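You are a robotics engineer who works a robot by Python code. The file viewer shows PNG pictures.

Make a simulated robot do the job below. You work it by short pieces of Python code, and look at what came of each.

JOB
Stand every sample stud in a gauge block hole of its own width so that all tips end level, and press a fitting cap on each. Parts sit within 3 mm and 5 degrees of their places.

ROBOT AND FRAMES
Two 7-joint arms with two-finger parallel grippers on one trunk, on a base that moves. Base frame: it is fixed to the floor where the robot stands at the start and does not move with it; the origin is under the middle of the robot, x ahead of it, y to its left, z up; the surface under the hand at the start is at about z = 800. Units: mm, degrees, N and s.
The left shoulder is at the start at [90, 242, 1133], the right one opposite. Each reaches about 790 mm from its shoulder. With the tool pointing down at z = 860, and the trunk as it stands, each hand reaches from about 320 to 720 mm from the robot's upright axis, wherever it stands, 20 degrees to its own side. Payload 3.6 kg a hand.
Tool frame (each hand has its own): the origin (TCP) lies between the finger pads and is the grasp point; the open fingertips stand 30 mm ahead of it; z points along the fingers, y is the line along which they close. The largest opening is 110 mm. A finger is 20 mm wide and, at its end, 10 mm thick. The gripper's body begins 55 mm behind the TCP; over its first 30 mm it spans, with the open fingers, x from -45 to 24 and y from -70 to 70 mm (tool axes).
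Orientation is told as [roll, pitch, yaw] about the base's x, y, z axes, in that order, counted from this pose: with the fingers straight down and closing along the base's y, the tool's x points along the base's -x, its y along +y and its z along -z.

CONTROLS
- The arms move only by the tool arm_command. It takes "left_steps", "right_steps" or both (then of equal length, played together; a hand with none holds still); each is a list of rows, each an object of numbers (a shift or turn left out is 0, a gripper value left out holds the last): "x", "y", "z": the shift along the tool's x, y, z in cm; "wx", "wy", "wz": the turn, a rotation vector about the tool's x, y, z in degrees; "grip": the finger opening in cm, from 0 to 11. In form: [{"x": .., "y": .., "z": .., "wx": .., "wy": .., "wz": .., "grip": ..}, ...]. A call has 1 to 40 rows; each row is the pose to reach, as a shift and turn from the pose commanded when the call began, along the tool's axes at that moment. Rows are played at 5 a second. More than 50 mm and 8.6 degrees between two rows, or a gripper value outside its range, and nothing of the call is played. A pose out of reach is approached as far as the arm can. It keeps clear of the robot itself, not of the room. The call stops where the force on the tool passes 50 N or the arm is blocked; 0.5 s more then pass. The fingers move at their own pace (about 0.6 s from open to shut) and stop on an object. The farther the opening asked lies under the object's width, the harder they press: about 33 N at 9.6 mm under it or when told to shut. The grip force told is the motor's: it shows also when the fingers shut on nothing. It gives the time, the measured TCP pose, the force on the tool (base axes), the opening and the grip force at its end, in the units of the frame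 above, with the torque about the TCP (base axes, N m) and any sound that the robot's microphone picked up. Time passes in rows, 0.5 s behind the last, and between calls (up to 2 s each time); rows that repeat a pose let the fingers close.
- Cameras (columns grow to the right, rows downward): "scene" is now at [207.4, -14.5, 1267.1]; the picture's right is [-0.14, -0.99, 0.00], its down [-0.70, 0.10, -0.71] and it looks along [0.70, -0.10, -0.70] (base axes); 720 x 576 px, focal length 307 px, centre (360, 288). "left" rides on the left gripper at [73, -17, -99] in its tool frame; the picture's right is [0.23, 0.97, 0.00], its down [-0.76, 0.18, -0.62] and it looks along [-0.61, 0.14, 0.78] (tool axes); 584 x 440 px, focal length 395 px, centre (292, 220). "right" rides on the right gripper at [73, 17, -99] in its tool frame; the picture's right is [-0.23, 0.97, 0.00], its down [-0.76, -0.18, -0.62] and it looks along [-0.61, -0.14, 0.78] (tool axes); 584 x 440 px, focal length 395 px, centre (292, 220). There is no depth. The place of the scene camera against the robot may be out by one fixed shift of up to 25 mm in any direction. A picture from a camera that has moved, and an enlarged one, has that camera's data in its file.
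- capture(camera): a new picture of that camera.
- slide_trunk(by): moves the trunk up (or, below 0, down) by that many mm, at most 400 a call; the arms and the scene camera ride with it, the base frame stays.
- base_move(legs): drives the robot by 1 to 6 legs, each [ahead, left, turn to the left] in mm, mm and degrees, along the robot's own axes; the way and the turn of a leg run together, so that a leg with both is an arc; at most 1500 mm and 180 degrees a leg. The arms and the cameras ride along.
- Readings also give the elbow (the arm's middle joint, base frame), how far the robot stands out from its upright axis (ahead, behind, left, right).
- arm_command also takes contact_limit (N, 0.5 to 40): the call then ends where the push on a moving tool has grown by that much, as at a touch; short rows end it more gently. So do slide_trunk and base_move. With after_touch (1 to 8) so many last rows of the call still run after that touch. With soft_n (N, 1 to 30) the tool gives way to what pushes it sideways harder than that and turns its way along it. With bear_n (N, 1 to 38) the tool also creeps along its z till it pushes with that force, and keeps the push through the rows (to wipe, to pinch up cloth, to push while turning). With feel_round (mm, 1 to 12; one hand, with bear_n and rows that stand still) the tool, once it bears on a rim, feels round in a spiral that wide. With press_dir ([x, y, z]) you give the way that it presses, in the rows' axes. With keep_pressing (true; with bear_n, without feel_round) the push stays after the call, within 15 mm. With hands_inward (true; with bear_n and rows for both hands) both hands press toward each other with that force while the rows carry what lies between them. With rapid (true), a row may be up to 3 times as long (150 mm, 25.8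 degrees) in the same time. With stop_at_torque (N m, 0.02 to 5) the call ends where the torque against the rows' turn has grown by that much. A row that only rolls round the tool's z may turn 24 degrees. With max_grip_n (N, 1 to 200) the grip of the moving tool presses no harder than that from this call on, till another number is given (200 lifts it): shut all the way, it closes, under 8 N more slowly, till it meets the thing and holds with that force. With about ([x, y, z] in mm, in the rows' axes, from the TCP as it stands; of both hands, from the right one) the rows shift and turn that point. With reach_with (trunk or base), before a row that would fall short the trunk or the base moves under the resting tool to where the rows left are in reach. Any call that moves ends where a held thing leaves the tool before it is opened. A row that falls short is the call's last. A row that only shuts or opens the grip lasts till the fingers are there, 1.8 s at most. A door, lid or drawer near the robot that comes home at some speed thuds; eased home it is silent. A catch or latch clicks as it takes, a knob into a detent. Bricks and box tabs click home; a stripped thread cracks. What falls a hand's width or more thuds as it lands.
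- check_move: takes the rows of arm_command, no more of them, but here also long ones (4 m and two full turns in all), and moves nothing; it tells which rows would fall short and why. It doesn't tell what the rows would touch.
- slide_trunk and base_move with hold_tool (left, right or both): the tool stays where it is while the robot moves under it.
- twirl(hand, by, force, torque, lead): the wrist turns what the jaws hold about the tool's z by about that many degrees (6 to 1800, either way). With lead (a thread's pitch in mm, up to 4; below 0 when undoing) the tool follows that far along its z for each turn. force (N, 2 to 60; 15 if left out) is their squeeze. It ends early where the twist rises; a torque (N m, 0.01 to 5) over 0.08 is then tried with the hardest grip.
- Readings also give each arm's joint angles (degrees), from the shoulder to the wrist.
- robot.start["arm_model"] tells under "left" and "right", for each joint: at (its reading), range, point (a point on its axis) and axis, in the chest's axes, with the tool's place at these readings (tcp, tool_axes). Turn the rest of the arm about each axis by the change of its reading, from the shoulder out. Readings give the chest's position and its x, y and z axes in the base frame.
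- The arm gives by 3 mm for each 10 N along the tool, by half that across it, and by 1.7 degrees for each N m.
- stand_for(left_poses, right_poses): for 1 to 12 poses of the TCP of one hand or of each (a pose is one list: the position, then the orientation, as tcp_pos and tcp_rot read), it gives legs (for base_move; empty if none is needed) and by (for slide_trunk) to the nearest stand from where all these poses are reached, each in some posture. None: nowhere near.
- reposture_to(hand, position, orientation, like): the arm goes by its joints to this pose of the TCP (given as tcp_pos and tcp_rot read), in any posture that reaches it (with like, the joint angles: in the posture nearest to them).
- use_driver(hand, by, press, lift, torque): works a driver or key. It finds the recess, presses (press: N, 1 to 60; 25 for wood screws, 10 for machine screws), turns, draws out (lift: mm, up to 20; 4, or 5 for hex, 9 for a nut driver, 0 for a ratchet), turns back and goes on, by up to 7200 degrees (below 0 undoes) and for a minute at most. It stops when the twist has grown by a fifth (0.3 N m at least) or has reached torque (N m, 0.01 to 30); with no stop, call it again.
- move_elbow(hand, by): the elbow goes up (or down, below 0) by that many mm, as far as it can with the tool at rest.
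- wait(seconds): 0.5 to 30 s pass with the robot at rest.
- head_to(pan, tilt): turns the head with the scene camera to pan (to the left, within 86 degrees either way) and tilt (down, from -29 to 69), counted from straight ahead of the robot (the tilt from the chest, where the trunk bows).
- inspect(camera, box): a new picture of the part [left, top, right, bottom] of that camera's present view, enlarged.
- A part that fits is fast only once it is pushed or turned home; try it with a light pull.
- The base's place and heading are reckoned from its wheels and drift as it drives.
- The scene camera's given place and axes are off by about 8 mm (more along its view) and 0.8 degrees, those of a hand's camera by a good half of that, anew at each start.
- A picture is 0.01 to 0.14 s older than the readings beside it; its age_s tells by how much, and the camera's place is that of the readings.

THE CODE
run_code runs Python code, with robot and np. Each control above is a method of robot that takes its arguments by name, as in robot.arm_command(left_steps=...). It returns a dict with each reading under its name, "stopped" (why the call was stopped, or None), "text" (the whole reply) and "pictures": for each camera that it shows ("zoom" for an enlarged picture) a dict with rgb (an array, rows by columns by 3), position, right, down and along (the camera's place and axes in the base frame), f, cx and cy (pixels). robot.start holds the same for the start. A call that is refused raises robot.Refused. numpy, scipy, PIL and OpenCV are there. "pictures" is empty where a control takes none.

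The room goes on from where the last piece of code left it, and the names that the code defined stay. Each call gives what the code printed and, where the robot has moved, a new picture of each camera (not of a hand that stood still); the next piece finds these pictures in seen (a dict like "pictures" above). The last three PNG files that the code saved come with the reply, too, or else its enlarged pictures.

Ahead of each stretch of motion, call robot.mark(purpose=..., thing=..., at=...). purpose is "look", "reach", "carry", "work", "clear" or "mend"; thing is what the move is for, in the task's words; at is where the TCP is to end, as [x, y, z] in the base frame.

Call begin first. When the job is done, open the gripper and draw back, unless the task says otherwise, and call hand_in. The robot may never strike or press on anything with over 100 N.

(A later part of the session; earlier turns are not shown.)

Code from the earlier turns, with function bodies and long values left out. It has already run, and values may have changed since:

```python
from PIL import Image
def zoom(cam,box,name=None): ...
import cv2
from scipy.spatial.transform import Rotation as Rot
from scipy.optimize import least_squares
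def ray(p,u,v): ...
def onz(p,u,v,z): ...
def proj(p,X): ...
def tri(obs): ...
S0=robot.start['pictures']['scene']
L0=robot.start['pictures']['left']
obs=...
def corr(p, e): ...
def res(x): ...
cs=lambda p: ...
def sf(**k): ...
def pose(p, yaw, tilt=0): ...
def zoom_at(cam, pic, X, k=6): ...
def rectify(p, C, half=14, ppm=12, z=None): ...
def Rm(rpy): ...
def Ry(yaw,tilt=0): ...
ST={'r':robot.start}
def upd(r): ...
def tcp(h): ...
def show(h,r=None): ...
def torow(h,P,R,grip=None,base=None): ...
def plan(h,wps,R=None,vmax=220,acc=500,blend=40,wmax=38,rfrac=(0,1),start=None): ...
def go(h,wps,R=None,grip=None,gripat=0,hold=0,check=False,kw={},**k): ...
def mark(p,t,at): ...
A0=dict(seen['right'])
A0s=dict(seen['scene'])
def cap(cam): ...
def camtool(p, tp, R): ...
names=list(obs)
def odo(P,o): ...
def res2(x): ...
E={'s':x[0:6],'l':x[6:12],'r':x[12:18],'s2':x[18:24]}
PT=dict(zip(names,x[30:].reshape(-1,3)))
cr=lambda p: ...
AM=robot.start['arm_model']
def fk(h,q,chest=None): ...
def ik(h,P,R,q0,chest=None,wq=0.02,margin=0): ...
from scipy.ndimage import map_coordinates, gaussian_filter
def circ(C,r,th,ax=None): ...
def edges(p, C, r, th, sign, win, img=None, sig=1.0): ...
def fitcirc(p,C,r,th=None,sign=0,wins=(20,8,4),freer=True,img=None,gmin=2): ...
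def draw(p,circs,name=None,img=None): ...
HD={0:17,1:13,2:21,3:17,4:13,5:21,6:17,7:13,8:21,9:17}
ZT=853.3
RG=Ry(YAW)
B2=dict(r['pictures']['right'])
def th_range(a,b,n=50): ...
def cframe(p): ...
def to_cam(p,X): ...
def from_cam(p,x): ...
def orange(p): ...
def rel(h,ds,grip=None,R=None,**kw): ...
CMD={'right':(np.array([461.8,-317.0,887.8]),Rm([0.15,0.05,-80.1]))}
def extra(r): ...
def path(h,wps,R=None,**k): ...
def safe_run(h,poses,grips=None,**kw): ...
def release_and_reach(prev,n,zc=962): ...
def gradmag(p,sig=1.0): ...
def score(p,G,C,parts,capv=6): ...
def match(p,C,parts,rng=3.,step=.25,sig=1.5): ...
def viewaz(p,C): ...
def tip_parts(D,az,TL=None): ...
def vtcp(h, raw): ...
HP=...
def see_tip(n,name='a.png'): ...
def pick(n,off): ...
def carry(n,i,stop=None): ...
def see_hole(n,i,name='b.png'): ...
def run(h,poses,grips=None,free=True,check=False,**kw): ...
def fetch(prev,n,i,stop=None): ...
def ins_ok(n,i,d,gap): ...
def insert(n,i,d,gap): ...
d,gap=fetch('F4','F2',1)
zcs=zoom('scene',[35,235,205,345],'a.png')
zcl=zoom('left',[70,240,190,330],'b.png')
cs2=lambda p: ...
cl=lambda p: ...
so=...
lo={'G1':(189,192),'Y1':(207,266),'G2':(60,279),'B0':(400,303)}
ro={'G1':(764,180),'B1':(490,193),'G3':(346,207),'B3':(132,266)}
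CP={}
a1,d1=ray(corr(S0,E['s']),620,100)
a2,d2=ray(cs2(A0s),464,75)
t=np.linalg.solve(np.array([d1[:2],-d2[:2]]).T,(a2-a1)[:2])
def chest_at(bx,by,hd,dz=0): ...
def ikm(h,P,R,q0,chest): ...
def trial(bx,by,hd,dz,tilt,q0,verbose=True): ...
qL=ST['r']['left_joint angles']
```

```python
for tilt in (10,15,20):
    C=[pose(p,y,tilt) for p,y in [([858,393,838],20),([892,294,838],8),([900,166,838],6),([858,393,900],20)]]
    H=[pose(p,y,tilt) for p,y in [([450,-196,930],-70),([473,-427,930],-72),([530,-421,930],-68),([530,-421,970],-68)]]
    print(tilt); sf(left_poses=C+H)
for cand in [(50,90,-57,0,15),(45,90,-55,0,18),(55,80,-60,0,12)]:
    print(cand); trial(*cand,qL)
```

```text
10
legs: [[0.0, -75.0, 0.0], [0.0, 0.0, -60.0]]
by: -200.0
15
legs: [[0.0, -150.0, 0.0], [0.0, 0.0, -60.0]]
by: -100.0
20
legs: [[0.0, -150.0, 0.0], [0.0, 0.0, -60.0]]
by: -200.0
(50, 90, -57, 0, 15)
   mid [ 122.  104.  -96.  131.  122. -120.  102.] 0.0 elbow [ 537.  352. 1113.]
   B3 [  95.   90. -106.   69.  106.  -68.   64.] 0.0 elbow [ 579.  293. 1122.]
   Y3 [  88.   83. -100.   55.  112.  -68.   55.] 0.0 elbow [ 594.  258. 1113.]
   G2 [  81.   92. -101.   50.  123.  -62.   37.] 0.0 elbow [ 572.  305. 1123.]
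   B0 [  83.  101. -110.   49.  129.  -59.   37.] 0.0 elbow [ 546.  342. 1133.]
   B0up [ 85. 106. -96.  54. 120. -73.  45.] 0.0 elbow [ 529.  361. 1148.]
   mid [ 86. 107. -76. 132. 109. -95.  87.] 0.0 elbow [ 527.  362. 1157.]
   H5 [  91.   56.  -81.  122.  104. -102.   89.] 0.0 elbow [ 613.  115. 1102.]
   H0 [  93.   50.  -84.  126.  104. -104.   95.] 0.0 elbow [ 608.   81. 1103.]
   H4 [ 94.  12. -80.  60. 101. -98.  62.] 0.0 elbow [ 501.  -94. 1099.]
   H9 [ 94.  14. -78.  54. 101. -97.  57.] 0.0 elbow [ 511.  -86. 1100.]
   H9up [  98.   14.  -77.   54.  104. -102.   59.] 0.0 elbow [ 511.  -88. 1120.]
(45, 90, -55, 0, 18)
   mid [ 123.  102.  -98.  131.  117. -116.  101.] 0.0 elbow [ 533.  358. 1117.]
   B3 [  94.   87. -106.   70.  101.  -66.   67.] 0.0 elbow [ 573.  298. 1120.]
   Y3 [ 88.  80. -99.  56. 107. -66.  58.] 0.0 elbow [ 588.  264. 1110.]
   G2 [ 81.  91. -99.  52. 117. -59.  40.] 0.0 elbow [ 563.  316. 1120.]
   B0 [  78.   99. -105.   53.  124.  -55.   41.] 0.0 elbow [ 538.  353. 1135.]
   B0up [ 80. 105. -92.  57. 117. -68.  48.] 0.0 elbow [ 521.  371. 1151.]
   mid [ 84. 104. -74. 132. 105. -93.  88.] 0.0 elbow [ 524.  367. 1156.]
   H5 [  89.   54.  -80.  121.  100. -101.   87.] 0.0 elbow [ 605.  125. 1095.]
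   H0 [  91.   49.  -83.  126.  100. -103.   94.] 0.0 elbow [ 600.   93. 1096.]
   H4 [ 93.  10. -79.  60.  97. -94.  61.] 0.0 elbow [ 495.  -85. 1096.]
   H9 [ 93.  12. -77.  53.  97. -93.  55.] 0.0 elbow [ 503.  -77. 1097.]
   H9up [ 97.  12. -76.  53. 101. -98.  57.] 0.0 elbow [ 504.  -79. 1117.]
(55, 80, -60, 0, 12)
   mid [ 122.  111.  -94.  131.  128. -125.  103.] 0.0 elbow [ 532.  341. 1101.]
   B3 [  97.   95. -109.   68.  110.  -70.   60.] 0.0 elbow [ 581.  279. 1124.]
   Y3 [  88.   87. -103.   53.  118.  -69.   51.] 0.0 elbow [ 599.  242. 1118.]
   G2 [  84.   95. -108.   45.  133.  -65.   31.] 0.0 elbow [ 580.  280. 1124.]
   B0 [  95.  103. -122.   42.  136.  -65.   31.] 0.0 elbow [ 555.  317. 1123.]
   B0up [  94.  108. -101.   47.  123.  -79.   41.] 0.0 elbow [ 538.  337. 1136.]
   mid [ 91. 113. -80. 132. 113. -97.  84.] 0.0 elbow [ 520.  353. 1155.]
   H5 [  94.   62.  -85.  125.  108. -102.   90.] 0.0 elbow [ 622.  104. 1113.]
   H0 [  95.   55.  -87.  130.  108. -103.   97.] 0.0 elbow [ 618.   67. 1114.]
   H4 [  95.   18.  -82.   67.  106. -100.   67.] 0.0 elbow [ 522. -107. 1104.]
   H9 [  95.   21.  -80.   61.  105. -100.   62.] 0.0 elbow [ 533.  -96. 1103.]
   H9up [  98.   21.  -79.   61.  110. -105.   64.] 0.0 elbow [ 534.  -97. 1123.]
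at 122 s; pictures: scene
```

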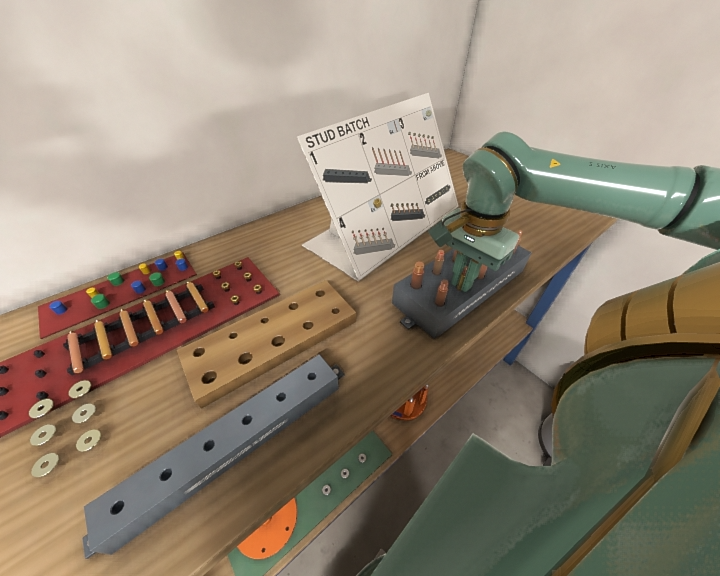

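```python
p,R=CMD['right']
mark('clear','sample stud (thin)',[477,13,1100])
run('right',[(p,R)],[28],free=False)
pl=path('right',[[p[0],p[1],1010],[477,13,1100]],RG,blend=[55],vmax=230)
safe_run('right',pl); print(ST['r']['right_elbow'],ST['r']['stands out'])
zl_=zoom('scene',[385,205,545,333],'a.png')
```

```text
t 122.2 stop None pos [455.7, -260.6, 890.6] rot [-0.1, -0.2, -80.1] F [-0.1, -0.4, -0.1] T [-0.02, -0.02, -0.01] w 27.9 gf 0.0
  resid [-0.64 -0.26  1.38] [-0.21  0.04 -0.08]
t 124.8 stop None pos [474.2, 14.0, 1098.3] rot [-0.1, -0.3, -80.1] F [-0.5, -0.8, 0.4] T [-0.03, -0.01, 0.0] w 27.9 gf 0.2
  resid [-2.8  1.  -1.7] [-0.31  0.05 -0.1 ]
[405.6, -260.5, 1226.8] [472.0, 317.0, 509.0, 538.0]
at 125 s; pictures: scene, right, a.png
```

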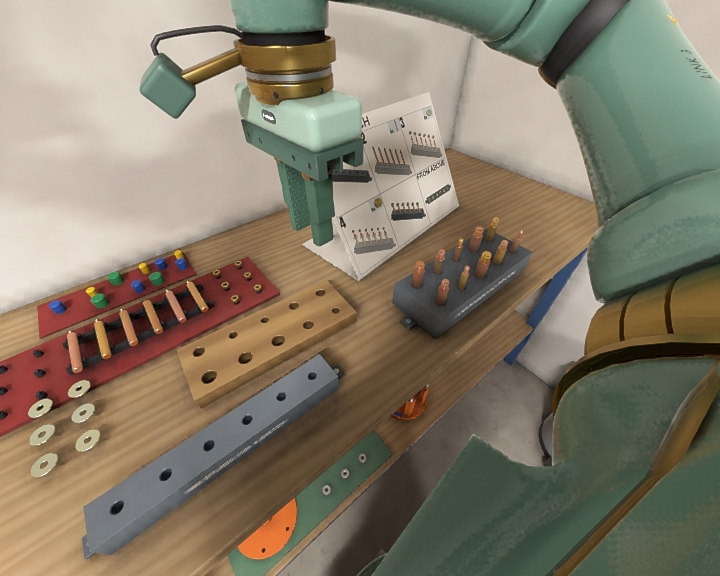

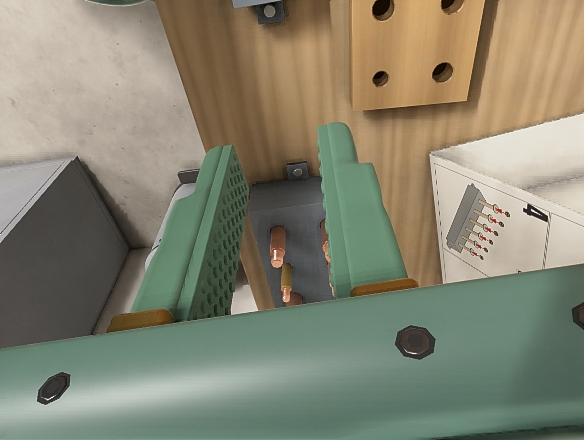

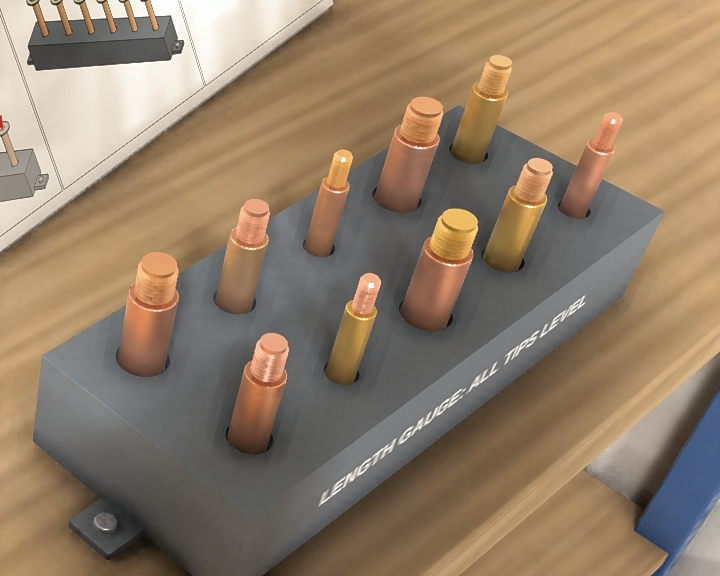

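```python
hp={5:(144,357),6:(235,301),7:(319,247),8:(397,197),9:(469,152),0:(249,436),1:(341,373),2:(426,314),3:(504,259),4:(575,209)}
tp={5:(157,263),6:(255,207),7:(343,155),8:(426,106),9:(500,62),0:(272,343),1:(370,279),2:(458,219),3:(539,165),4:(613,117)}
def f(x):
    q=corr(zl_,x[:6]); r=[]
    for i in range(10): r+=list(proj(q,np.r_[HP[i],ZT])-hp[i])+list(proj(q,np.r_[HP[i],x[6+i]])-tp[i])
    return np.r_[r,(x[:6]-E['s2'])/[8,8,8,.5,.5,.5]]
s=least_squares(f,np.r_[E['s2'],[905]*10]); print('tip heights',s.x[6:],'rms px',np.sqrt((s.fun**2).mean()))
c=cr(seen['right']); b=onz(c,130,247,0); o,dd=ray(c,77,156); t=(b-o)[:2]@dd[:2]/(dd[:2]@dd[:2]); print('cabinet corner',b,o+dd*t)
zt_=(o+dd*t)[2]; print([onz(c,*u,zt_) for u in [(0,168),(0,243),(77,156)]],[onz(c,*u,0) for u in [(130,247),(95,330)]])
print('wheel',onz(c,120,3,100),onz(c,120,3,250))
```

```text
tip heights [904.57 904.4  904.89 905.04 904.42 905.69 905.05 904.68 905.26 904.87] rms px 0.663430648462608
cabinet corner [-244.79 -986.88    0.  ] [-475.77 -706.84 -274.91]
[array([-833.25, -748.86, -274.91]), array([-1059.74, -1176.89,  -274.91]), array([-475.77, -706.84, -274.91])] [array([-244.79, -986.88,    0.  ]), array([ -595.95, -1538.09,     0.  ])]
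wheel [ 44.29 -88.7  100.  ] [104.64 -64.93 250.  ]
at 125 s; pictures: none, as the robot has not moved
```

```python
mark('reach','cap',[434,-170,1128])
r=upd(robot.base_move(legs=[[37,-59,-69.7]])); print(r['text'])
mark('look','caps and gauge block',r['left_tcp_pos'])
r=upd(robot.head_to(pan=45,tilt=40)); show('left')
```

```text
t: 128.3
left_tcp_pos: [422.4, -179.5, 1126.5]
left_tcp_rot: [0.0, 0.0, -59.9]
left_ft_force: [-0.2, 0.8, -0.4]
left_ft_torque: [0.02, -0.01, 0.03]
left_gripper_width: 110.0
left_gripper_force: 0.0
left_joint angles: [135.6, 45.6, -96.0, 113.6, 160.7, -120.6, 109.9]
left_elbow: [576.4, 58.0, 1265.2]
right_tcp_pos: [56.8, -370.2, 1098.3]
right_tcp_rot: [0.0, -0.3, -151.8]
right_ft_force: [-0.6, -0.3, -0.4]
right_ft_torque: [0.03, 0.04, -0.01]
right_gripper_width: 27.9
right_gripper_force: 0.1
right_joint angles: [128.3, 53.8, -90.3, 121.4, -108.4, 124.4, -62.0]
right_elbow: [-223.9, -392.9, 1225.8]
trunk travel left (down, up): [-251.0, 513.0]
robot x, y, heading: [49.2, 85.8, -60.0]
stands out: [472.0, 308.0, 509.0, 538.0]
chest position: [85.3, 23.5, 1137.3]
chest axes: [[0.4909, -0.8488, -0.196], [0.8656, 0.5007, -0.0004], [0.0985, -0.1695, 0.9806]]
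head pan, tilt: [-45.0, 44.9]
t 130.3 stop None pos [422.1, -179.3, 1126.7] rot [0.0, 0.0, -59.9] F [0.6, -0.2, -0.7] T [0.02, -0.01, 0.01] w 110.0 gf 0.1
at 130 s; pictures: scene, right, left
```

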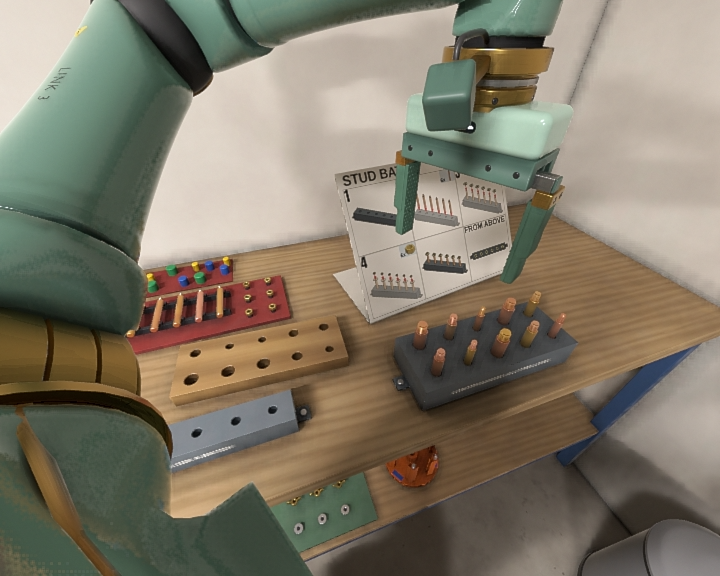

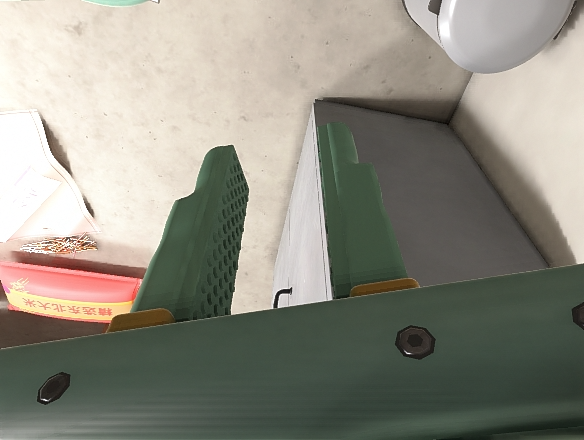

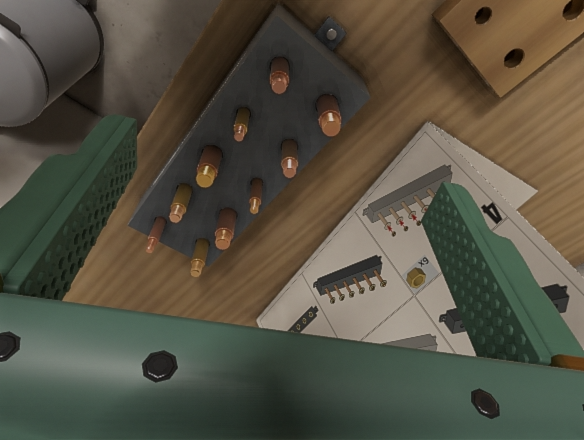

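```python
L1=cap('left'); pL1,RL1=tcp('left'); S2=cap('scene')
lf1=zoom('left',[80,100,180,190],'a.png')
lf2=zoom('left',[395,165,495,245],'b.png')
lg=zoom('left',[130,50,360,290],'c.png')
print(camtool(L1,pL1,RL1)['position'])
```

```text
[  74.04  -18.46 -101.8 ]
at 130 s; pictures: a.png, b.png, c.png
```

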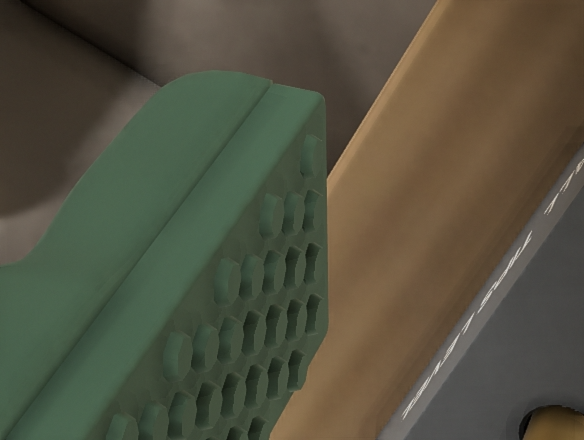

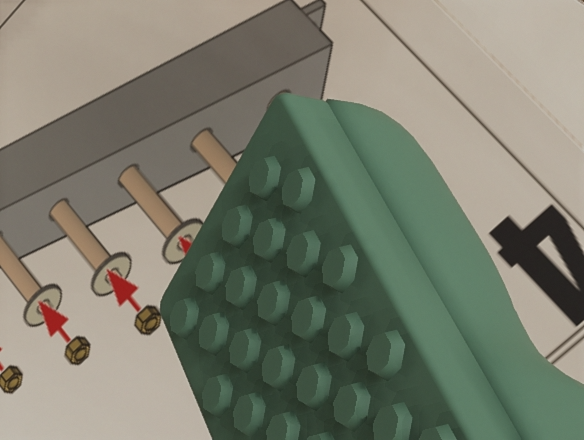

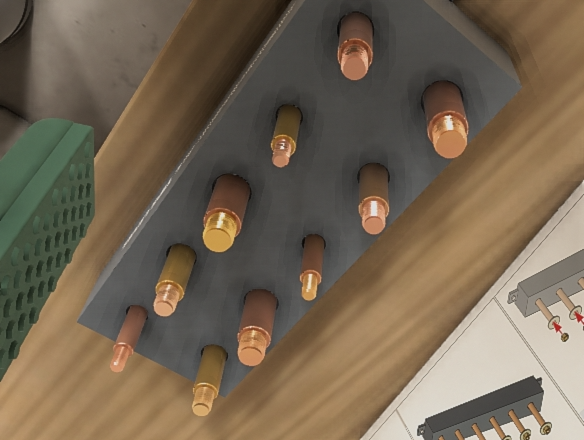

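```python
sg=zoom('scene',[390,280,590,420],'a.png')
sc=zoom('scene',[130,235,250,315],'b.png')
```

```text
at 130 s; pictures: a.png, b.png
```

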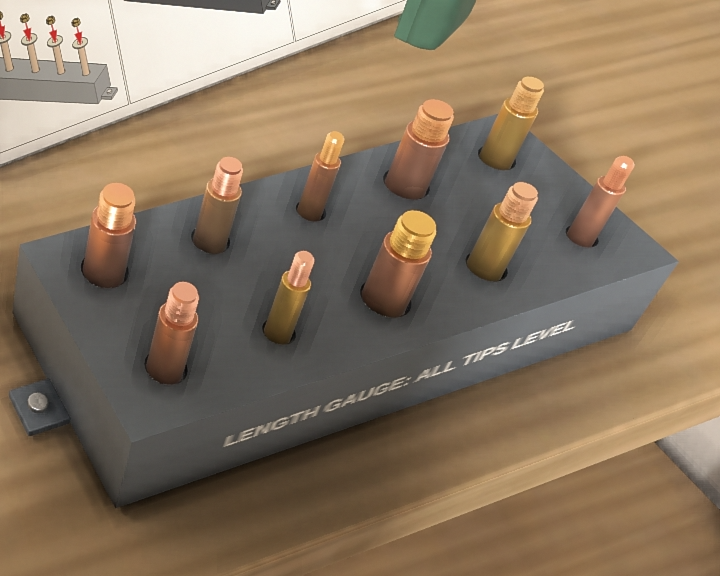

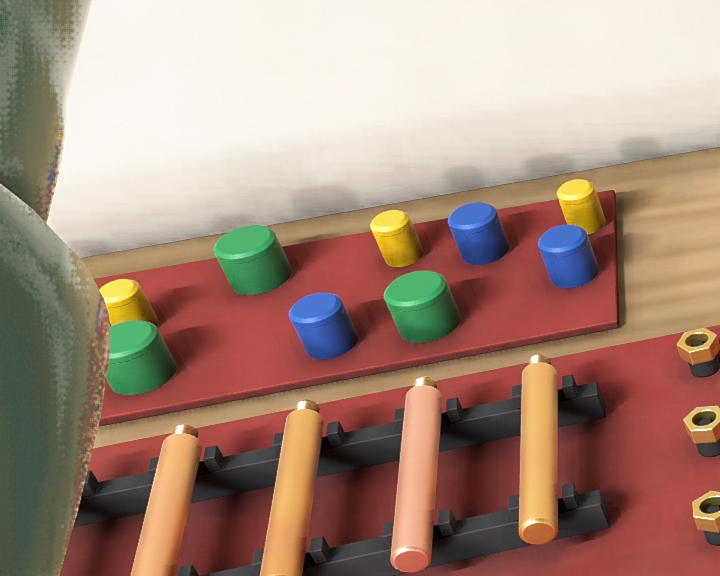

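```python
oS=np.array([0.65,-0.54,-0.18])
M0=np.array([[0.2275,0.9738,0],[-0.7615,0.1779,-0.6233],[-0.6070,0.1418,0.7820]]).T
U,_,Vt=np.linalg.svd(M0); M0=U@Vt; c0=np.array([73.,-17,-99])
def place(raw,P,R,e):
    # picture placed by the tool pose (P,R) and the camera's mount error e
    M=M0@Rot.from_rotvec(np.radians(e[3:6])).as_matrix(); c=c0+M0@e[:3]
    q=dict(raw); q['position']=np.asarray(P,float)+R@c; q['right'],q['down'],q['along']=(R@M).T; return q
def vt(raw):
    o,M=cframe(raw); R=M@M0.T; U,_,Vt=np.linalg.svd(R); R=U@Vt; return o-R@c0,R
def fuse(raw,P,R):
    a,b=vt(raw); return (a+P)/2, Rot.from_matrix([b,R]).mean().as_matrix()
PL0=fuse(L0,np.array(robot.start['left_tcp_pos']),Rm(robot.start['left_tcp_rot'])); PL1=fuse(L1,pL1,RL1)
fingL=[(lf1,1,-1,326,94),(lf1,-1,-1,329,330),(lf2,1,1,284,90),(lf2,-1,1,159,305)]
tpL={0:(354,67),5:(449,143),1:(280,159),6:(373,223),2:(218,238),7:(308,294),3:(165,307),8:(251,353),4:(116,367),9:(201,408)}
DIAH={i:HD[i]-1 for i in range(10)}
q=place(lg,*PL1,E['l'])
def f(x):
    e=x[:6]; t0=x[6:9]; t1=x[9:12]; yw=x[12]; r=[]
    for p,sx,sy,u,v in fingL: r+=list((proj(place(p,np.zeros(3),np.eye(3),e),[sx*9.85,sy*55.98,29.66])-[u,v])/3)
    for n in names:
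        for c,p,u,v in obs[n]:
            if c=='l': r+=list((proj(place(p,PL0[0]+t0,PL0[1],e),odo(PT[n],oS))-[u,v])/2.5)
    for i,uv in tpL.items(): r+=list((proj(place(lg,*PL1,e),toB(np.r_[HP[i],904.9],t1,yw))-uv)/1.2)
    return np.r_[r,e/[4,4,5,.35,.35,.35],t0/1.5,t1/[6,6,1.2],yw/1.]
def toB(P,t=None,yw=None):
    if t is None: t,yw=ODB
    c=np.array([49.,86,0]); return Rot.from_euler('z',yw,degrees=True).apply(np.asarray(P,float)-c)+c+t
s=least_squares(f,np.r_[E['l'],np.zeros(7)]); print(s.x,np.sqrt((s.fun**2).mean()),s.fun[:8])
EL=s.x[:6]; ODB=(s.x[9:12],s.x[12])
SB={i:toB(np.r_[HP[i],904.9]) for i in range(10)}; print(SB)
# caps: scene camera at this stand, tied to the gauge tips and the earlier cap positions
tpS={5:(117,193),6:(229,164),7:(334,135),8:(436,109),9:(531,84),0:(183,291),1:(303,257),2:(417,221),3:(523,189),4:(624,160)}
hS={5:(105,271),6:(211,239),7:(311,210),8:(407,183),9:(497,157),0:(166,368),1:(279,331),2:(386,297),3:(488,266),4:(582,236)}
def f(x):
    q=corr(sg,x); r=[]
    for i in range(10): r+=list(proj(q,SB[i])-tpS[i])+list(proj(q,SB[i]-[0,0,51.6])-hS[i])
    r+=list(proj(corr(sc,x),toB(PT['nut2']))-[697,346])*0
    return np.r_[r,(x-E['s'])/[10,10,10,.5,.5,.5]]
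s=least_squares(f,E['s']); E['s3']=s.x; print(s.x,np.sqrt((s.fun**2).mean()))
cs3=lambda p:corr(p,E['s3'])
so3={'G2':(246,240),'B1':(317,306),'G3':(418,286),'Y2':(390,219),'B2':(474,214),'B3':(563,237),'Y3':(576,188),'Y1':(121,289)}
CP={'B0':[863,394,823.5],'G1':[840,325.3,823.5],'Y1':[871.5,335.5,823.5],'G2':[896.5,294.6,823.5],'B1':[845.2,257.8,823.5],'G3':[849.8,221.6,823.5],'Y2':[900.5,239.6,823.5],'B2':[895.5,205.3,823.5],'B3':[871.3,168.2,823.5],'Y3':[905,165.7,823.5]}
CB={k:toB(v) for k,v in CP.items()}
for k in CB: print(k,CB[k],onz(cs3(sc),*so3[k],823.5) if k in so3 else '')
```

```text
[-1.04 -5.15  0.54 -0.16  0.25  0.27  0.18  0.14 -0.14 -2.12  1.15 -0.82 -1.7 ] 0.4849426962105732 [ 0.14 -0.99  0.19  0.78 -0.63 -0.45  0.32  0.61]
{0: array([ 439.75, -213.6 ,  904.08]), 1: array([ 444.06, -271.44,  904.08]), 2: array([ 448.38, -329.28,  904.08]), 3: array([ 452.69, -387.11,  904.08]), 4: array([ 457.  , -444.95,  904.08]), 5: array([ 497.59, -209.28,  904.08]), 6: array([ 501.9 , -267.12,  904.08]), 7: array([ 506.21, -324.96,  904.08]), 8: array([ 510.53, -382.8 ,  904.08]), 9: array([ 514.84, -440.64,  904.08])}
[  2.41  23.62 -11.81   0.61  -0.66   0.26] 0.8430460613590439
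B0 [869.68 370.81 822.68] 
G1 [844.65 302.82 822.68] 
Y1 [876.44 312.08 822.68] [892.71 320.66 823.5 ]
G2 [900.21 270.45 822.68] [916.49 278.53 823.5 ]
B1 [847.84 235.2  822.68] [859.02 241.22 823.5 ]
G3 [851.36 198.88 822.68] [862.49 203.82 823.5 ]
Y2 [902.57 215.36 822.68] [916.78 222.1  823.5 ]
B2 [896.55 181.22 822.68] [911.12 187.81 823.5 ]
B3 [871.26 144.86 822.68] [882.95 149.56 823.5 ]
Y3 [904.87 141.36 822.68] [920.35 147.06 823.5 ]
at 130 s; pictures: none, as the robot has not moved
```

```python
TILT=15.; GT=np.array([0,0,23.])
def tp_for(X,R): return np.asarray(X,float)-R@GT
CMD['left']=(PL1[0].copy(),Rm([0,0,-59.9]))
RC=Ry(4,TILT); X=CB['B3'].copy()
T=tp_for([X[0]-8,X[1]+10,880],RC)
mark('reach','cap (blue)',tp_for([X[0],X[1],817],RC))
pl=path('left',[[720,90,1020],T],RC,blend=[120],vmax=230,acc=350)
gs=[None]*len(pl); gs[3]=27
safe_run('left',pl,gs); print(ST['r']['left_joint angles'],ST['r']['left_elbow'])
```

```text
t 134.6 stop None pos [857.6, 155.7, 903.4] rot [-0.1, -15.2, 3.9] F [0.5, 0.2, 0.4] T [-0.01, 0.03, 0.01] w 27.0 gf 0.0
  resid [0.28 1.26 1.18] [-0.08 -0.21 -0.13]
[137.9, 101.6, -125.8, 76.6, 100.6, -92.3, 70.0] [563.1, 302.3, 1095.9]
at 135 s; pictures: scene, left
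```

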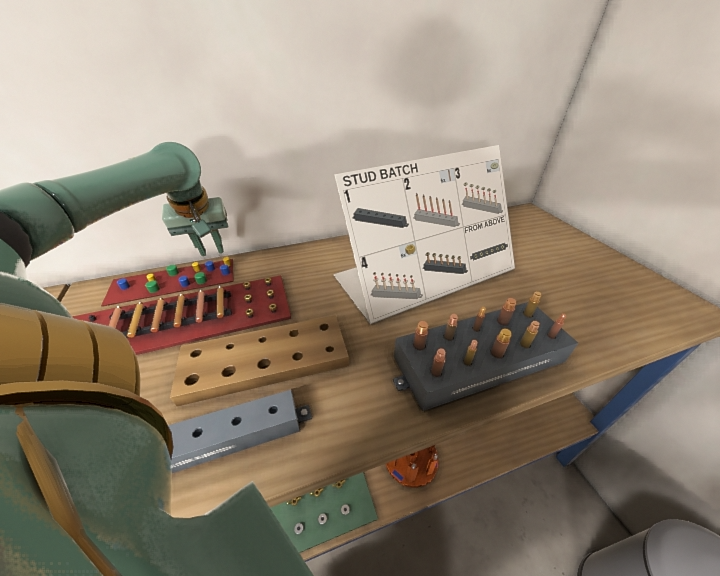

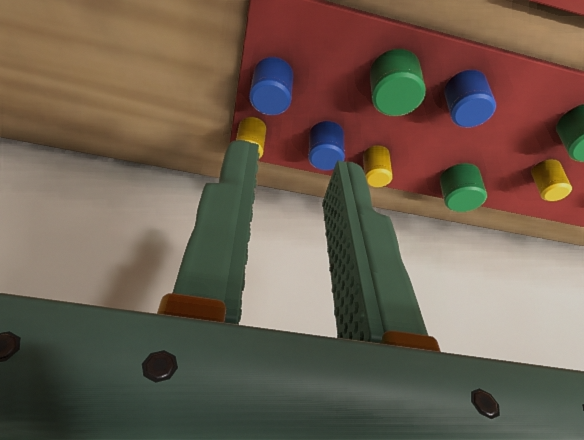

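```python
def lpose(raw):
    a,b=vt(raw); p,R=tcp('left'); c,Rc=CMD['left']
    return (a+p+c)/3, Rot.from_matrix([b,R,Rc]).mean().as_matrix()
def lzoom(X,k=5):
    raw=cap('left'); PR=lpose(raw); z=zoom_at('left',place(raw,*PR,EL),X,k); return place(z,*PR,EL),PR
zB,PR=lzoom(CB['B3']-[0,0,8],6); zG,_=lzoom(CB['G3']-[0,0,8],6); zY,_=lzoom(CB['Y2']-[0,0,8],6)
for zz,k,r_,nm in ((zB,'B3',9,'a.png'),(zG,'G3',11,'b.png'),(zY,'Y2',7,'c.png')):
    draw(zz,[(CB[k],r_-1,(255,255,255)),(CB[k]-[0,0,19],r_,(255,255,0))],nm)
print(PR[0],vt(cap('left'))[0])
```

```text
[857.51 155.35 902.76] [857.54 155.66 902.41]
at 135 s; pictures: a.png, b.png, c.png
```

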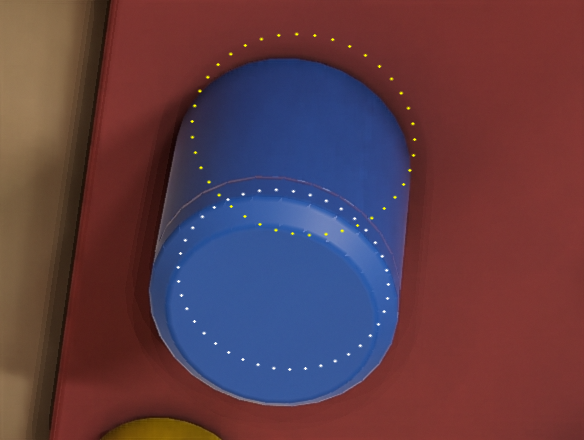

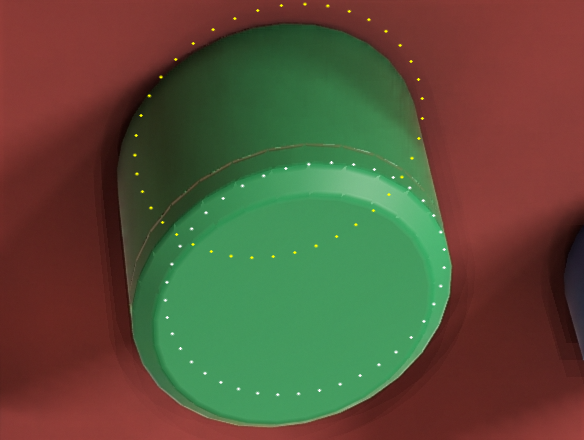

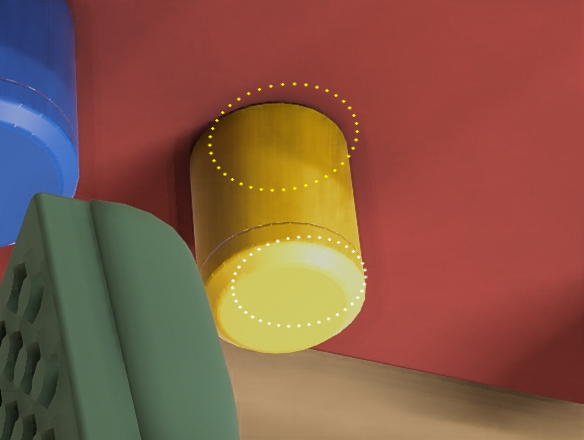

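```python
from scipy.spatial import ConvexHull
def cmask(p,col):
    hsv=cv2.cvtColor(cv2.GaussianBlur(p['rgb'],(0,0),.8),cv2.COLOR_RGB2HSV).astype(int); h,s,v=hsv[...,0],hsv[...,1],hsv[...,2]
    if col=='B': m=(h>98)&(h<130)&(s>70)
    elif col=='G': m=(h>45)&(h<82)&(s>105)
    else: m=(h>17)&(h<36)&(s>125)
    return cv2.morphologyEx(m.astype(np.uint8),cv2.MORPH_CLOSE,np.ones((5,5),np.uint8))
TH=np.linspace(0,2*np.pi,48,endpoint=False)
def hull(p,C,r,h,ch=1.5,ax=None):
    up=np.array([0,0,1.]) if ax is None else ax
    e1=np.cross([0,1,0],up); e1/=np.linalg.norm(e1); e2=np.cross(up,e1)
    uv=proj(p,np.vstack([circ(C,r-ch,TH,(e1,e2)),circ(C-up*ch,r,TH,(e1,e2)),circ(C-up*h,r,TH,(e1,e2))])); return ConvexHull(uv),uv
def hdist(H,pts): return (pts@H.equations[:,:2].T+H.equations[:,2]).max(1)
def outline(p,col,seed):
    m=cmask(p,col); n,lab=cv2.connectedComponents(m); u,v=np.clip(np.round(proj(p,seed)).astype(int),0,[m.shape[1]-1,m.shape[0]-1])
    k=lab[v,u]
    if k==0:
        ys,xs=np.nonzero(lab); j=np.argmin((xs-u)**2+(ys-v)**2); k=lab[ys[j],xs[j]]
    cs_,_=cv2.findContours((lab==k).astype(np.uint8),cv2.RETR_EXTERNAL,cv2.CHAIN_APPROX_NONE)
    c=max(cs_,key=len)[:,0,:].astype(float)+.5
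    ok=(c[:,0]>2)&(c[:,0]<m.shape[1]-2)&(c[:,1]>2)&(c[:,1]<m.shape[0]-2)
    return c[ok][::3]
vis=['B3','G3','Y2','B1','G2','B2','Y1']; ZZ={}; OL={}
for k in vis:
    ZZ[k],_=lzoom(CB[k]+[2,0,-8],6); OL[k]=outline(ZZ[k],k[0],CB[k]+[3,0,-4])
for zt0 in (820,822,824,826):
    def f(x):
        r=[]
        for j,k in enumerate(vis):
            H,_=hull(ZZ[k],np.array([x[4+2*j],x[5+2*j],zt0]),x['YBG'.index(k[0])],x[3]); r+=list(hdist(H,OL[k])+.5)
        return np.array(r)
    s=least_squares(f,np.r_[7.5,9.5,11.5,19,np.array([CB[k][:2]+[3,0] for k in vis]).ravel()],loss='cauchy',f_scale=1.)
    print(zt0,s.x[:4],np.median(np.abs(s.fun)).round(2),[ (k,(s.x[4+2*j:6+2*j]-CB[k][:2]).round(1).tolist()) for j,k in enumerate(vis)])
sz=zoom('scene',[110,215,250,315],'a.png')
```

```text
820 [ 7.67  9.64 11.53 20.31] 0.86 [('B3', [5.3, 0.3]), ('G3', [4.1, 1.8]), ('Y2', [6.5, 2.0]), ('B1', [4.4, 2.6]), ('G2', [8.1, 3.8]), ('B2', [7.3, 2.5]), ('Y1', [8.6, 5.4])]
822 [ 7.57  9.52 11.38 20.07] 0.86 [('B3', [3.8, 0.1]), ('G3', [2.9, 0.9]), ('Y2', [4.6, 0.9]), ('B1', [3.2, 1.2]), ('G2', [6.2, 1.9]), ('B2', [5.5, 1.8]), ('Y1', [7.0, 3.0])]
824 [ 7.47  9.4  11.23 19.83] 0.86 [('B3', [2.3, -0.1]), ('G3', [1.7, 0.0]), ('Y2', [2.7, -0.2]), ('B1', [2.0, -0.1]), ('G2', [4.3, 0.1]), ('B2', [3.7, 1.1]), ('Y1', [5.4, 0.6])]
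826 [ 7.38  9.28 11.08 19.58] 0.86 [('B3', [0.8, -0.3]), ('G3', [0.5, -0.9]), ('Y2', [0.8, -1.3]), ('B1', [0.9, -1.5]), ('G2', [2.4, -1.8]), ('B2', [1.8, 0.4]), ('Y1', [3.8, -1.8])]
at 135 s; pictures: a.png
```

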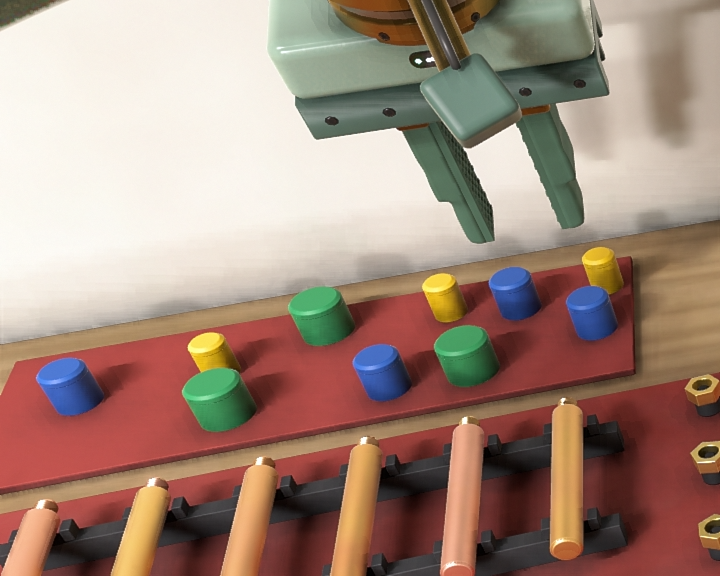

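```python
CR={'Y':7.5,'B':9.5,'G':11.5}; CH=20.; ZC=823.0
def fitcap(p,col,C,free_z=False,pts=None,ax=None):
    pts=outline(p,col,np.array(C)-[0,0,5]) if pts is None else pts
    def f(x):
        H,_=hull(p,np.array([x[0],x[1],x[2] if free_z else C[2]]),CR[col],CH,ax=ax); return hdist(H,pts)+.5
    s=least_squares(f,np.array(C,float),loss='cauchy',f_scale=3.); s=least_squares(f,s.x,loss='cauchy',f_scale=.7)
    X=np.array([s.x[0],s.x[1],s.x[2] if free_z else C[2]]); return X,float(np.median(np.abs(s.fun))),float((np.abs(s.fun)<1.5).mean()),pts
def drawcap(p,col,X,pts,img=None):
    im=np.ascontiguousarray(p['rgb'].copy() if img is None else img); H,uv=hull(p,X,CR[col],CH)
    for u,v in pts: cv2.circle(im,(int(u),int(v)),1,(255,0,255),-1)
    cv2.polylines(im,[np.round((uv[H.vertices]-.5)*16).astype(np.int32)],True,(255,255,255),1,cv2.LINE_AA,4); return im
t=[]
for k in vis[:6]:
    X,m,fr,pts=fitcap(ZZ[k],k[0],np.r_[CB[k][:2]+[3,0],ZC]); print(k,X,round(m,2),round(fr,2),fitcap(ZZ[k],k[0],X,True)[:3]); t.append(drawcap(ZZ[k],k[0],X,pts))
Image.fromarray(np.vstack([np.hstack(t[:3]),np.hstack(t[3:])])).save('a.png')
```

```text
B3 [874.34 144.8  823.  ] 0.74 0.75 (array([874.73, 144.88, 822.39]), 0.48438125927285114, 0.7598684210526315)
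G3 [853.86 199.29 823.  ] 2.94 0.32 (array([854.61, 199.97, 821.46]), 1.575390943933968, 0.49604221635883905)
Y2 [906.23 215.75 823.  ] 5.25 0.43 (array([906.18, 215.73, 823.05]), 5.326706161321205, 0.42857142857142855)
B1 [850.49 235.72 823.  ] 0.64 0.67 (array([850.7 , 236.  , 822.61]), 0.5478083521102661, 0.6566265060240963)
G2 [905.59 271.22 823.  ] 1.91 0.38 (array([907.31, 273.28, 820.93]), 0.7624766061775574, 0.6056338028169014)
B2 [901.19 182.64 823.  ] 0.98 0.61 (array([901.74, 182.87, 822.34]), 0.7683199182316116, 0.64)
at 135 s; pictures: a.png
```

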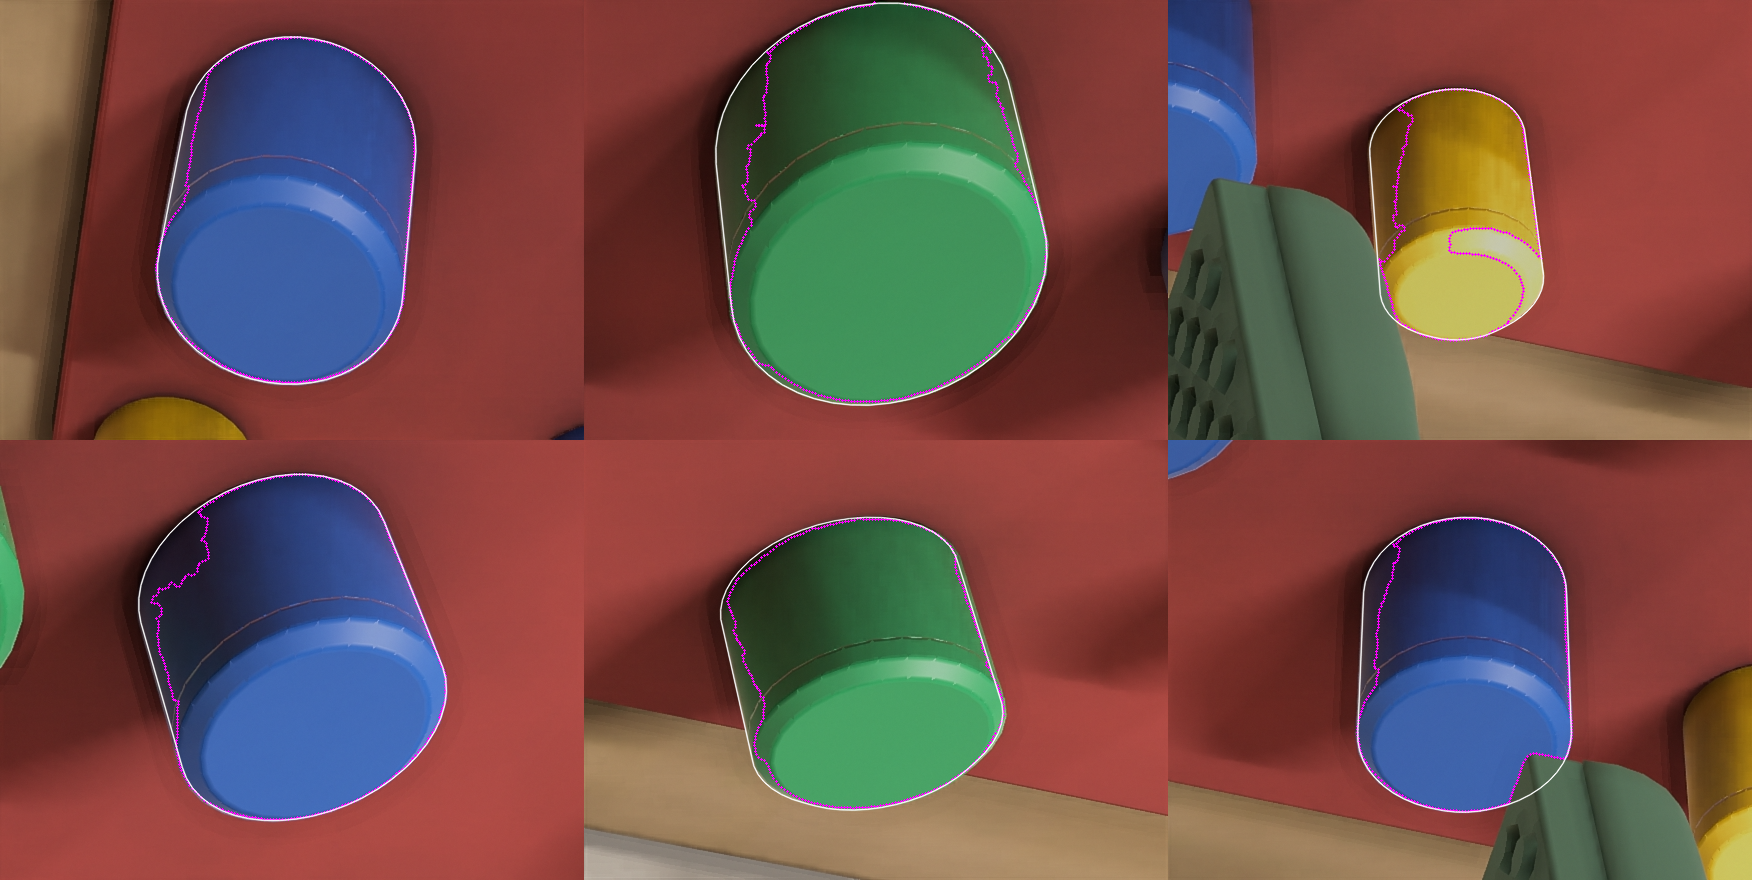

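```python
def refine(p,col,C,free_z=False,wins=(8,4),ax=None,sel=None):
    C=np.array(C,float); im=gaussian_filter(p['rgb'].astype(float),(1,1,0)); im=np.log(im+12)
    for w in wins:
        H,uv=hull(p,C,CR[col],CH,ax=ax); V=uv[H.vertices]; V=np.vstack([V,V[:1]]); s=np.r_[0,np.cumsum(np.linalg.norm(np.diff(V,axis=0),axis=1))]
        ss=np.linspace(0,s[-1],160,endpoint=False); Q=np.stack([np.interp(ss,s,V[:,j]) for j in (0,1)],1)
        n=H.equations[(Q@H.equations[:,:2].T+H.equations[:,2]).argmax(1),:2]
        t=np.arange(-w,w+.01,.25); S=Q[:,None]+t[None,:,None]*n[:,None]
        Vv=np.stack([map_coordinates(im[...,k],[S[...,1]-.5,S[...,0]-.5],order=1,mode='nearest') for k in range(3)],-1)
        g=np.linalg.norm(np.gradient(Vv,axis=1),axis=2)*4; k=g.argmax(1); pts=S[np.arange(len(Q)),k]
        ok=(k>0)&(k<len(t)-1)&(g.max(1)>.03)&(pts[:,0]>2)&(pts[:,0]<p['rgb'].shape[1]-2)&(pts[:,1]>2)&(pts[:,1]<p['rgb'].shape[0]-2)
        if sel is not None: ok&=sel(pts,n)
        pts=pts[ok]
        f=lambda x:hdist(hull(p,np.array([x[0],x[1],x[2] if free_z else C[2]]),CR[col],CH,ax=ax)[0],pts)
        r=least_squares(f,C,loss='cauchy',f_scale=.7); C=np.array([r.x[0],r.x[1],r.x[2] if free_z else C[2]])
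    return C,float(np.median(np.abs(r.fun))),int((np.abs(r.fun)<1).sum()),pts
ZC=822.6
for k in vis:
    X=fitcap(ZZ[k],k[0],np.r_[CB[k][:2]+[3,0],ZC])[0]; X2=refine(ZZ[k],k[0],X); print(k,X2[:3],refine(ZZ[k],k[0],X2[0],True)[:3]); CB[k]=X2[0]
for k in ('B0','G1','Y3'): CB[k]=np.r_[CB[k][:2]+[4,1],ZC]
CN={'B':'blue','G':'green','Y':'yellow'}
X=CB['B3']; T=tp_for([X[0],X[1],816],RC)
mark('reach','cap (blue)',T)
pl=path('left',[T+[0,0,28],T],RC,blend=[20],vmax=110,acc=250)
safe_run('left',pl)
z1,PR=lzoom(X-[0,0,8],4); f1=refine(z1,'B',X,True,wins=(25,10,4)); print(f1[:3],'in tool',PR[1].T@(f1[0]-PR[0]))
Image.fromarray(drawcap(z1,'B',f1[0],f1[3])).save('a.png')
```

```text
B3 (array([874.68, 145.03, 822.6 ]), 0.60149519320845, 75) (array([873.42, 144.68, 824.45]), 0.5286741793739982, 113)
G3 (array([854.  , 199.64, 822.6 ]), 0.689262230303541, 69) (array([852.8 , 198.5 , 824.74]), 0.6322193915621952, 107)
Y2 (array([906.52, 215.97, 822.6 ]), 0.27813484871899163, 97) (array([904.9 , 214.91, 824.35]), 0.48693557768329754, 91)
B1 (array([850.66, 236.11, 822.6 ]), 0.5946758486711587, 75) (array([849.62, 234.63, 824.61]), 0.7529080886652366, 103)
G2 (array([905.7 , 271.85, 822.6 ]), 0.7355023149438011, 82) (array([904.76, 270.83, 823.64]), 0.5382738329678887, 106)
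B2 (array([901.5, 182.9, 822.6]), 0.6472823335973032, 78) (array([899.79, 182.09, 824.61]), 0.7552031631147003, 95)
Y1 (array([882.87, 314.37, 822.6 ]), 0.6871837074107816, 91) (array([881.63, 312.4 , 824.21]), 0.5564394797768273, 104)
t 136.2 stop None pos [869.5, 144.1, 837.5] rot [0.0, -15.1, 4.0] F [0.4, -0.3, -0.2] T [-0.02, -0.01, 0.02] w 27.0 gf 0.1
  resid [ 0.76 -0.51 -0.72] [ 0.01 -0.1   0.  ]
(array([874.07, 144.63, 824.61]), 0.6821990966656983, 110) in tool [-2.03 -0.05 14.42]
at 136 s; pictures: scene, left, a.png
```

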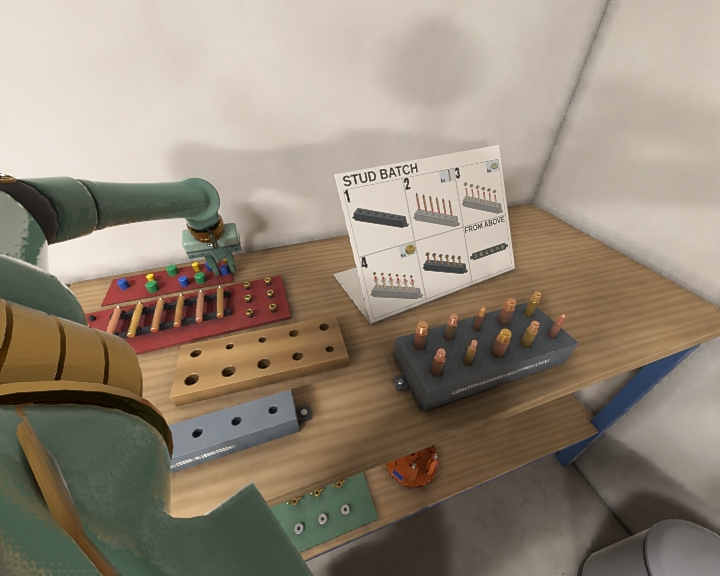

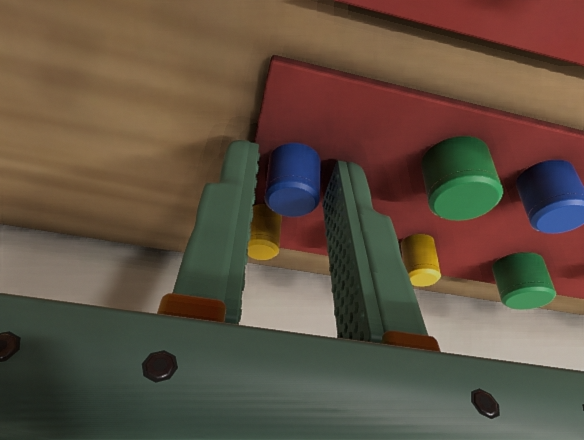

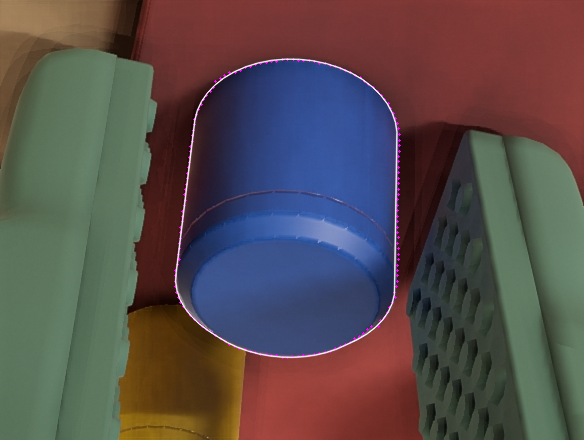

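```python
ZC=824.4
for k in vis: CB[k]=refine(ZZ[k],k[0],np.r_[CB[k][:2]-[1.2,.8],ZC])[0]
for k in ('B0','G1','Y3'): CB[k]=np.r_[CB[k][:2]-[1,.5],ZC]
p,R=CMD['left']
run('left',[(p,R)],[7],free=False)
raw=cap('left'); PRg=lpose(raw); z2,_=lzoom(CB['B3']-[0,0,8],4)
ends=lambda pts,n: np.abs(n[:,1])>.45
f2=refine(z2,'B',f1[0],False,wins=(12,5),sel=ends); print(f2[:3])
HC={'col':'B','top':PRg[1].T@(f2[0]-PRg[0]),'up':PRg[1].T@np.array([0,0,1.])}; print(HC)
Image.fromarray(drawcap(z2,'B',f2[0],f2[3])).save('a.png')
def carry_cap(i,yaw=-70,gap=7):
    p,R=CMD['left']; RS=Ry(yaw,TILT); bot=HC['top']-HC['up']*CH
    T=SB[i]+[0,0,gap]-RS@bot
    mark('carry','cap (%s)'%CN[HC['col']],T-[0,0,gap+16])
    a=np.array([p[0]-10,p[1],900.]); b=np.array([T[0]+.45*(600-T[0]),T[1]+.45*(-20-T[1]),985]); 
    pl=path('left',[a,[640,40,985],[T[0],T[1],T[2]+32],T],RS,blend=[45,120,28],vmax=230,acc=300,rfrac=(.08,.9))
    safe_run('left',pl+[pl[-1]]); print(len(pl),ST['r']['left_joint angles'],ST['r']['left_elbow'])
carry_cap(0)
zs1,PR=lzoom(SB[0]+[0,0,3],3); Image.fromarray(zs1['rgb']).save('b.png')
s0=cap('scene'); zs2_=zoom_at('scene',cs3(s0),SB[0],6); Image.fromarray(zs2_['rgb']).save('c.png')
```

```text
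t 136.9 stop None pos [867.5, 144.4, 838.2] rot [0.0, -15.1, 4.0] F [0.7, 0.3, -0.3] T [-0.01, -0.04, 0.01] w 18.2 gf 33.4
  resid [-1.39 -0.11  0.13] [ 0.01 -0.08  0.  ]
(array([873.57, 144.45, 824.61]), 0.8747398033038962, 42)
{'col': 'B', 'top': array([-1.95, -0.18, 14.23]), 'up': array([-0.26, -0.  , -0.97])}
t 140.7 stop None pos [440.4, -210.6, 945.0] rot [0.0, -15.1, -70.1] F [-0.3, -0.3, 0.3] T [-0.02, 0.01, 0.01] w 18.2 gf 32.7
  resid [ 2.38 -2.27  0.68] [-0.09 -0.03 -0.1 ]
18 [114.5, 50.9, -106.1, 128.2, 104.8, -88.7, 94.9] [607.3, 56.0, 1172.4]
at 141 s; pictures: scene, left, a.png, b.png, c.png
```

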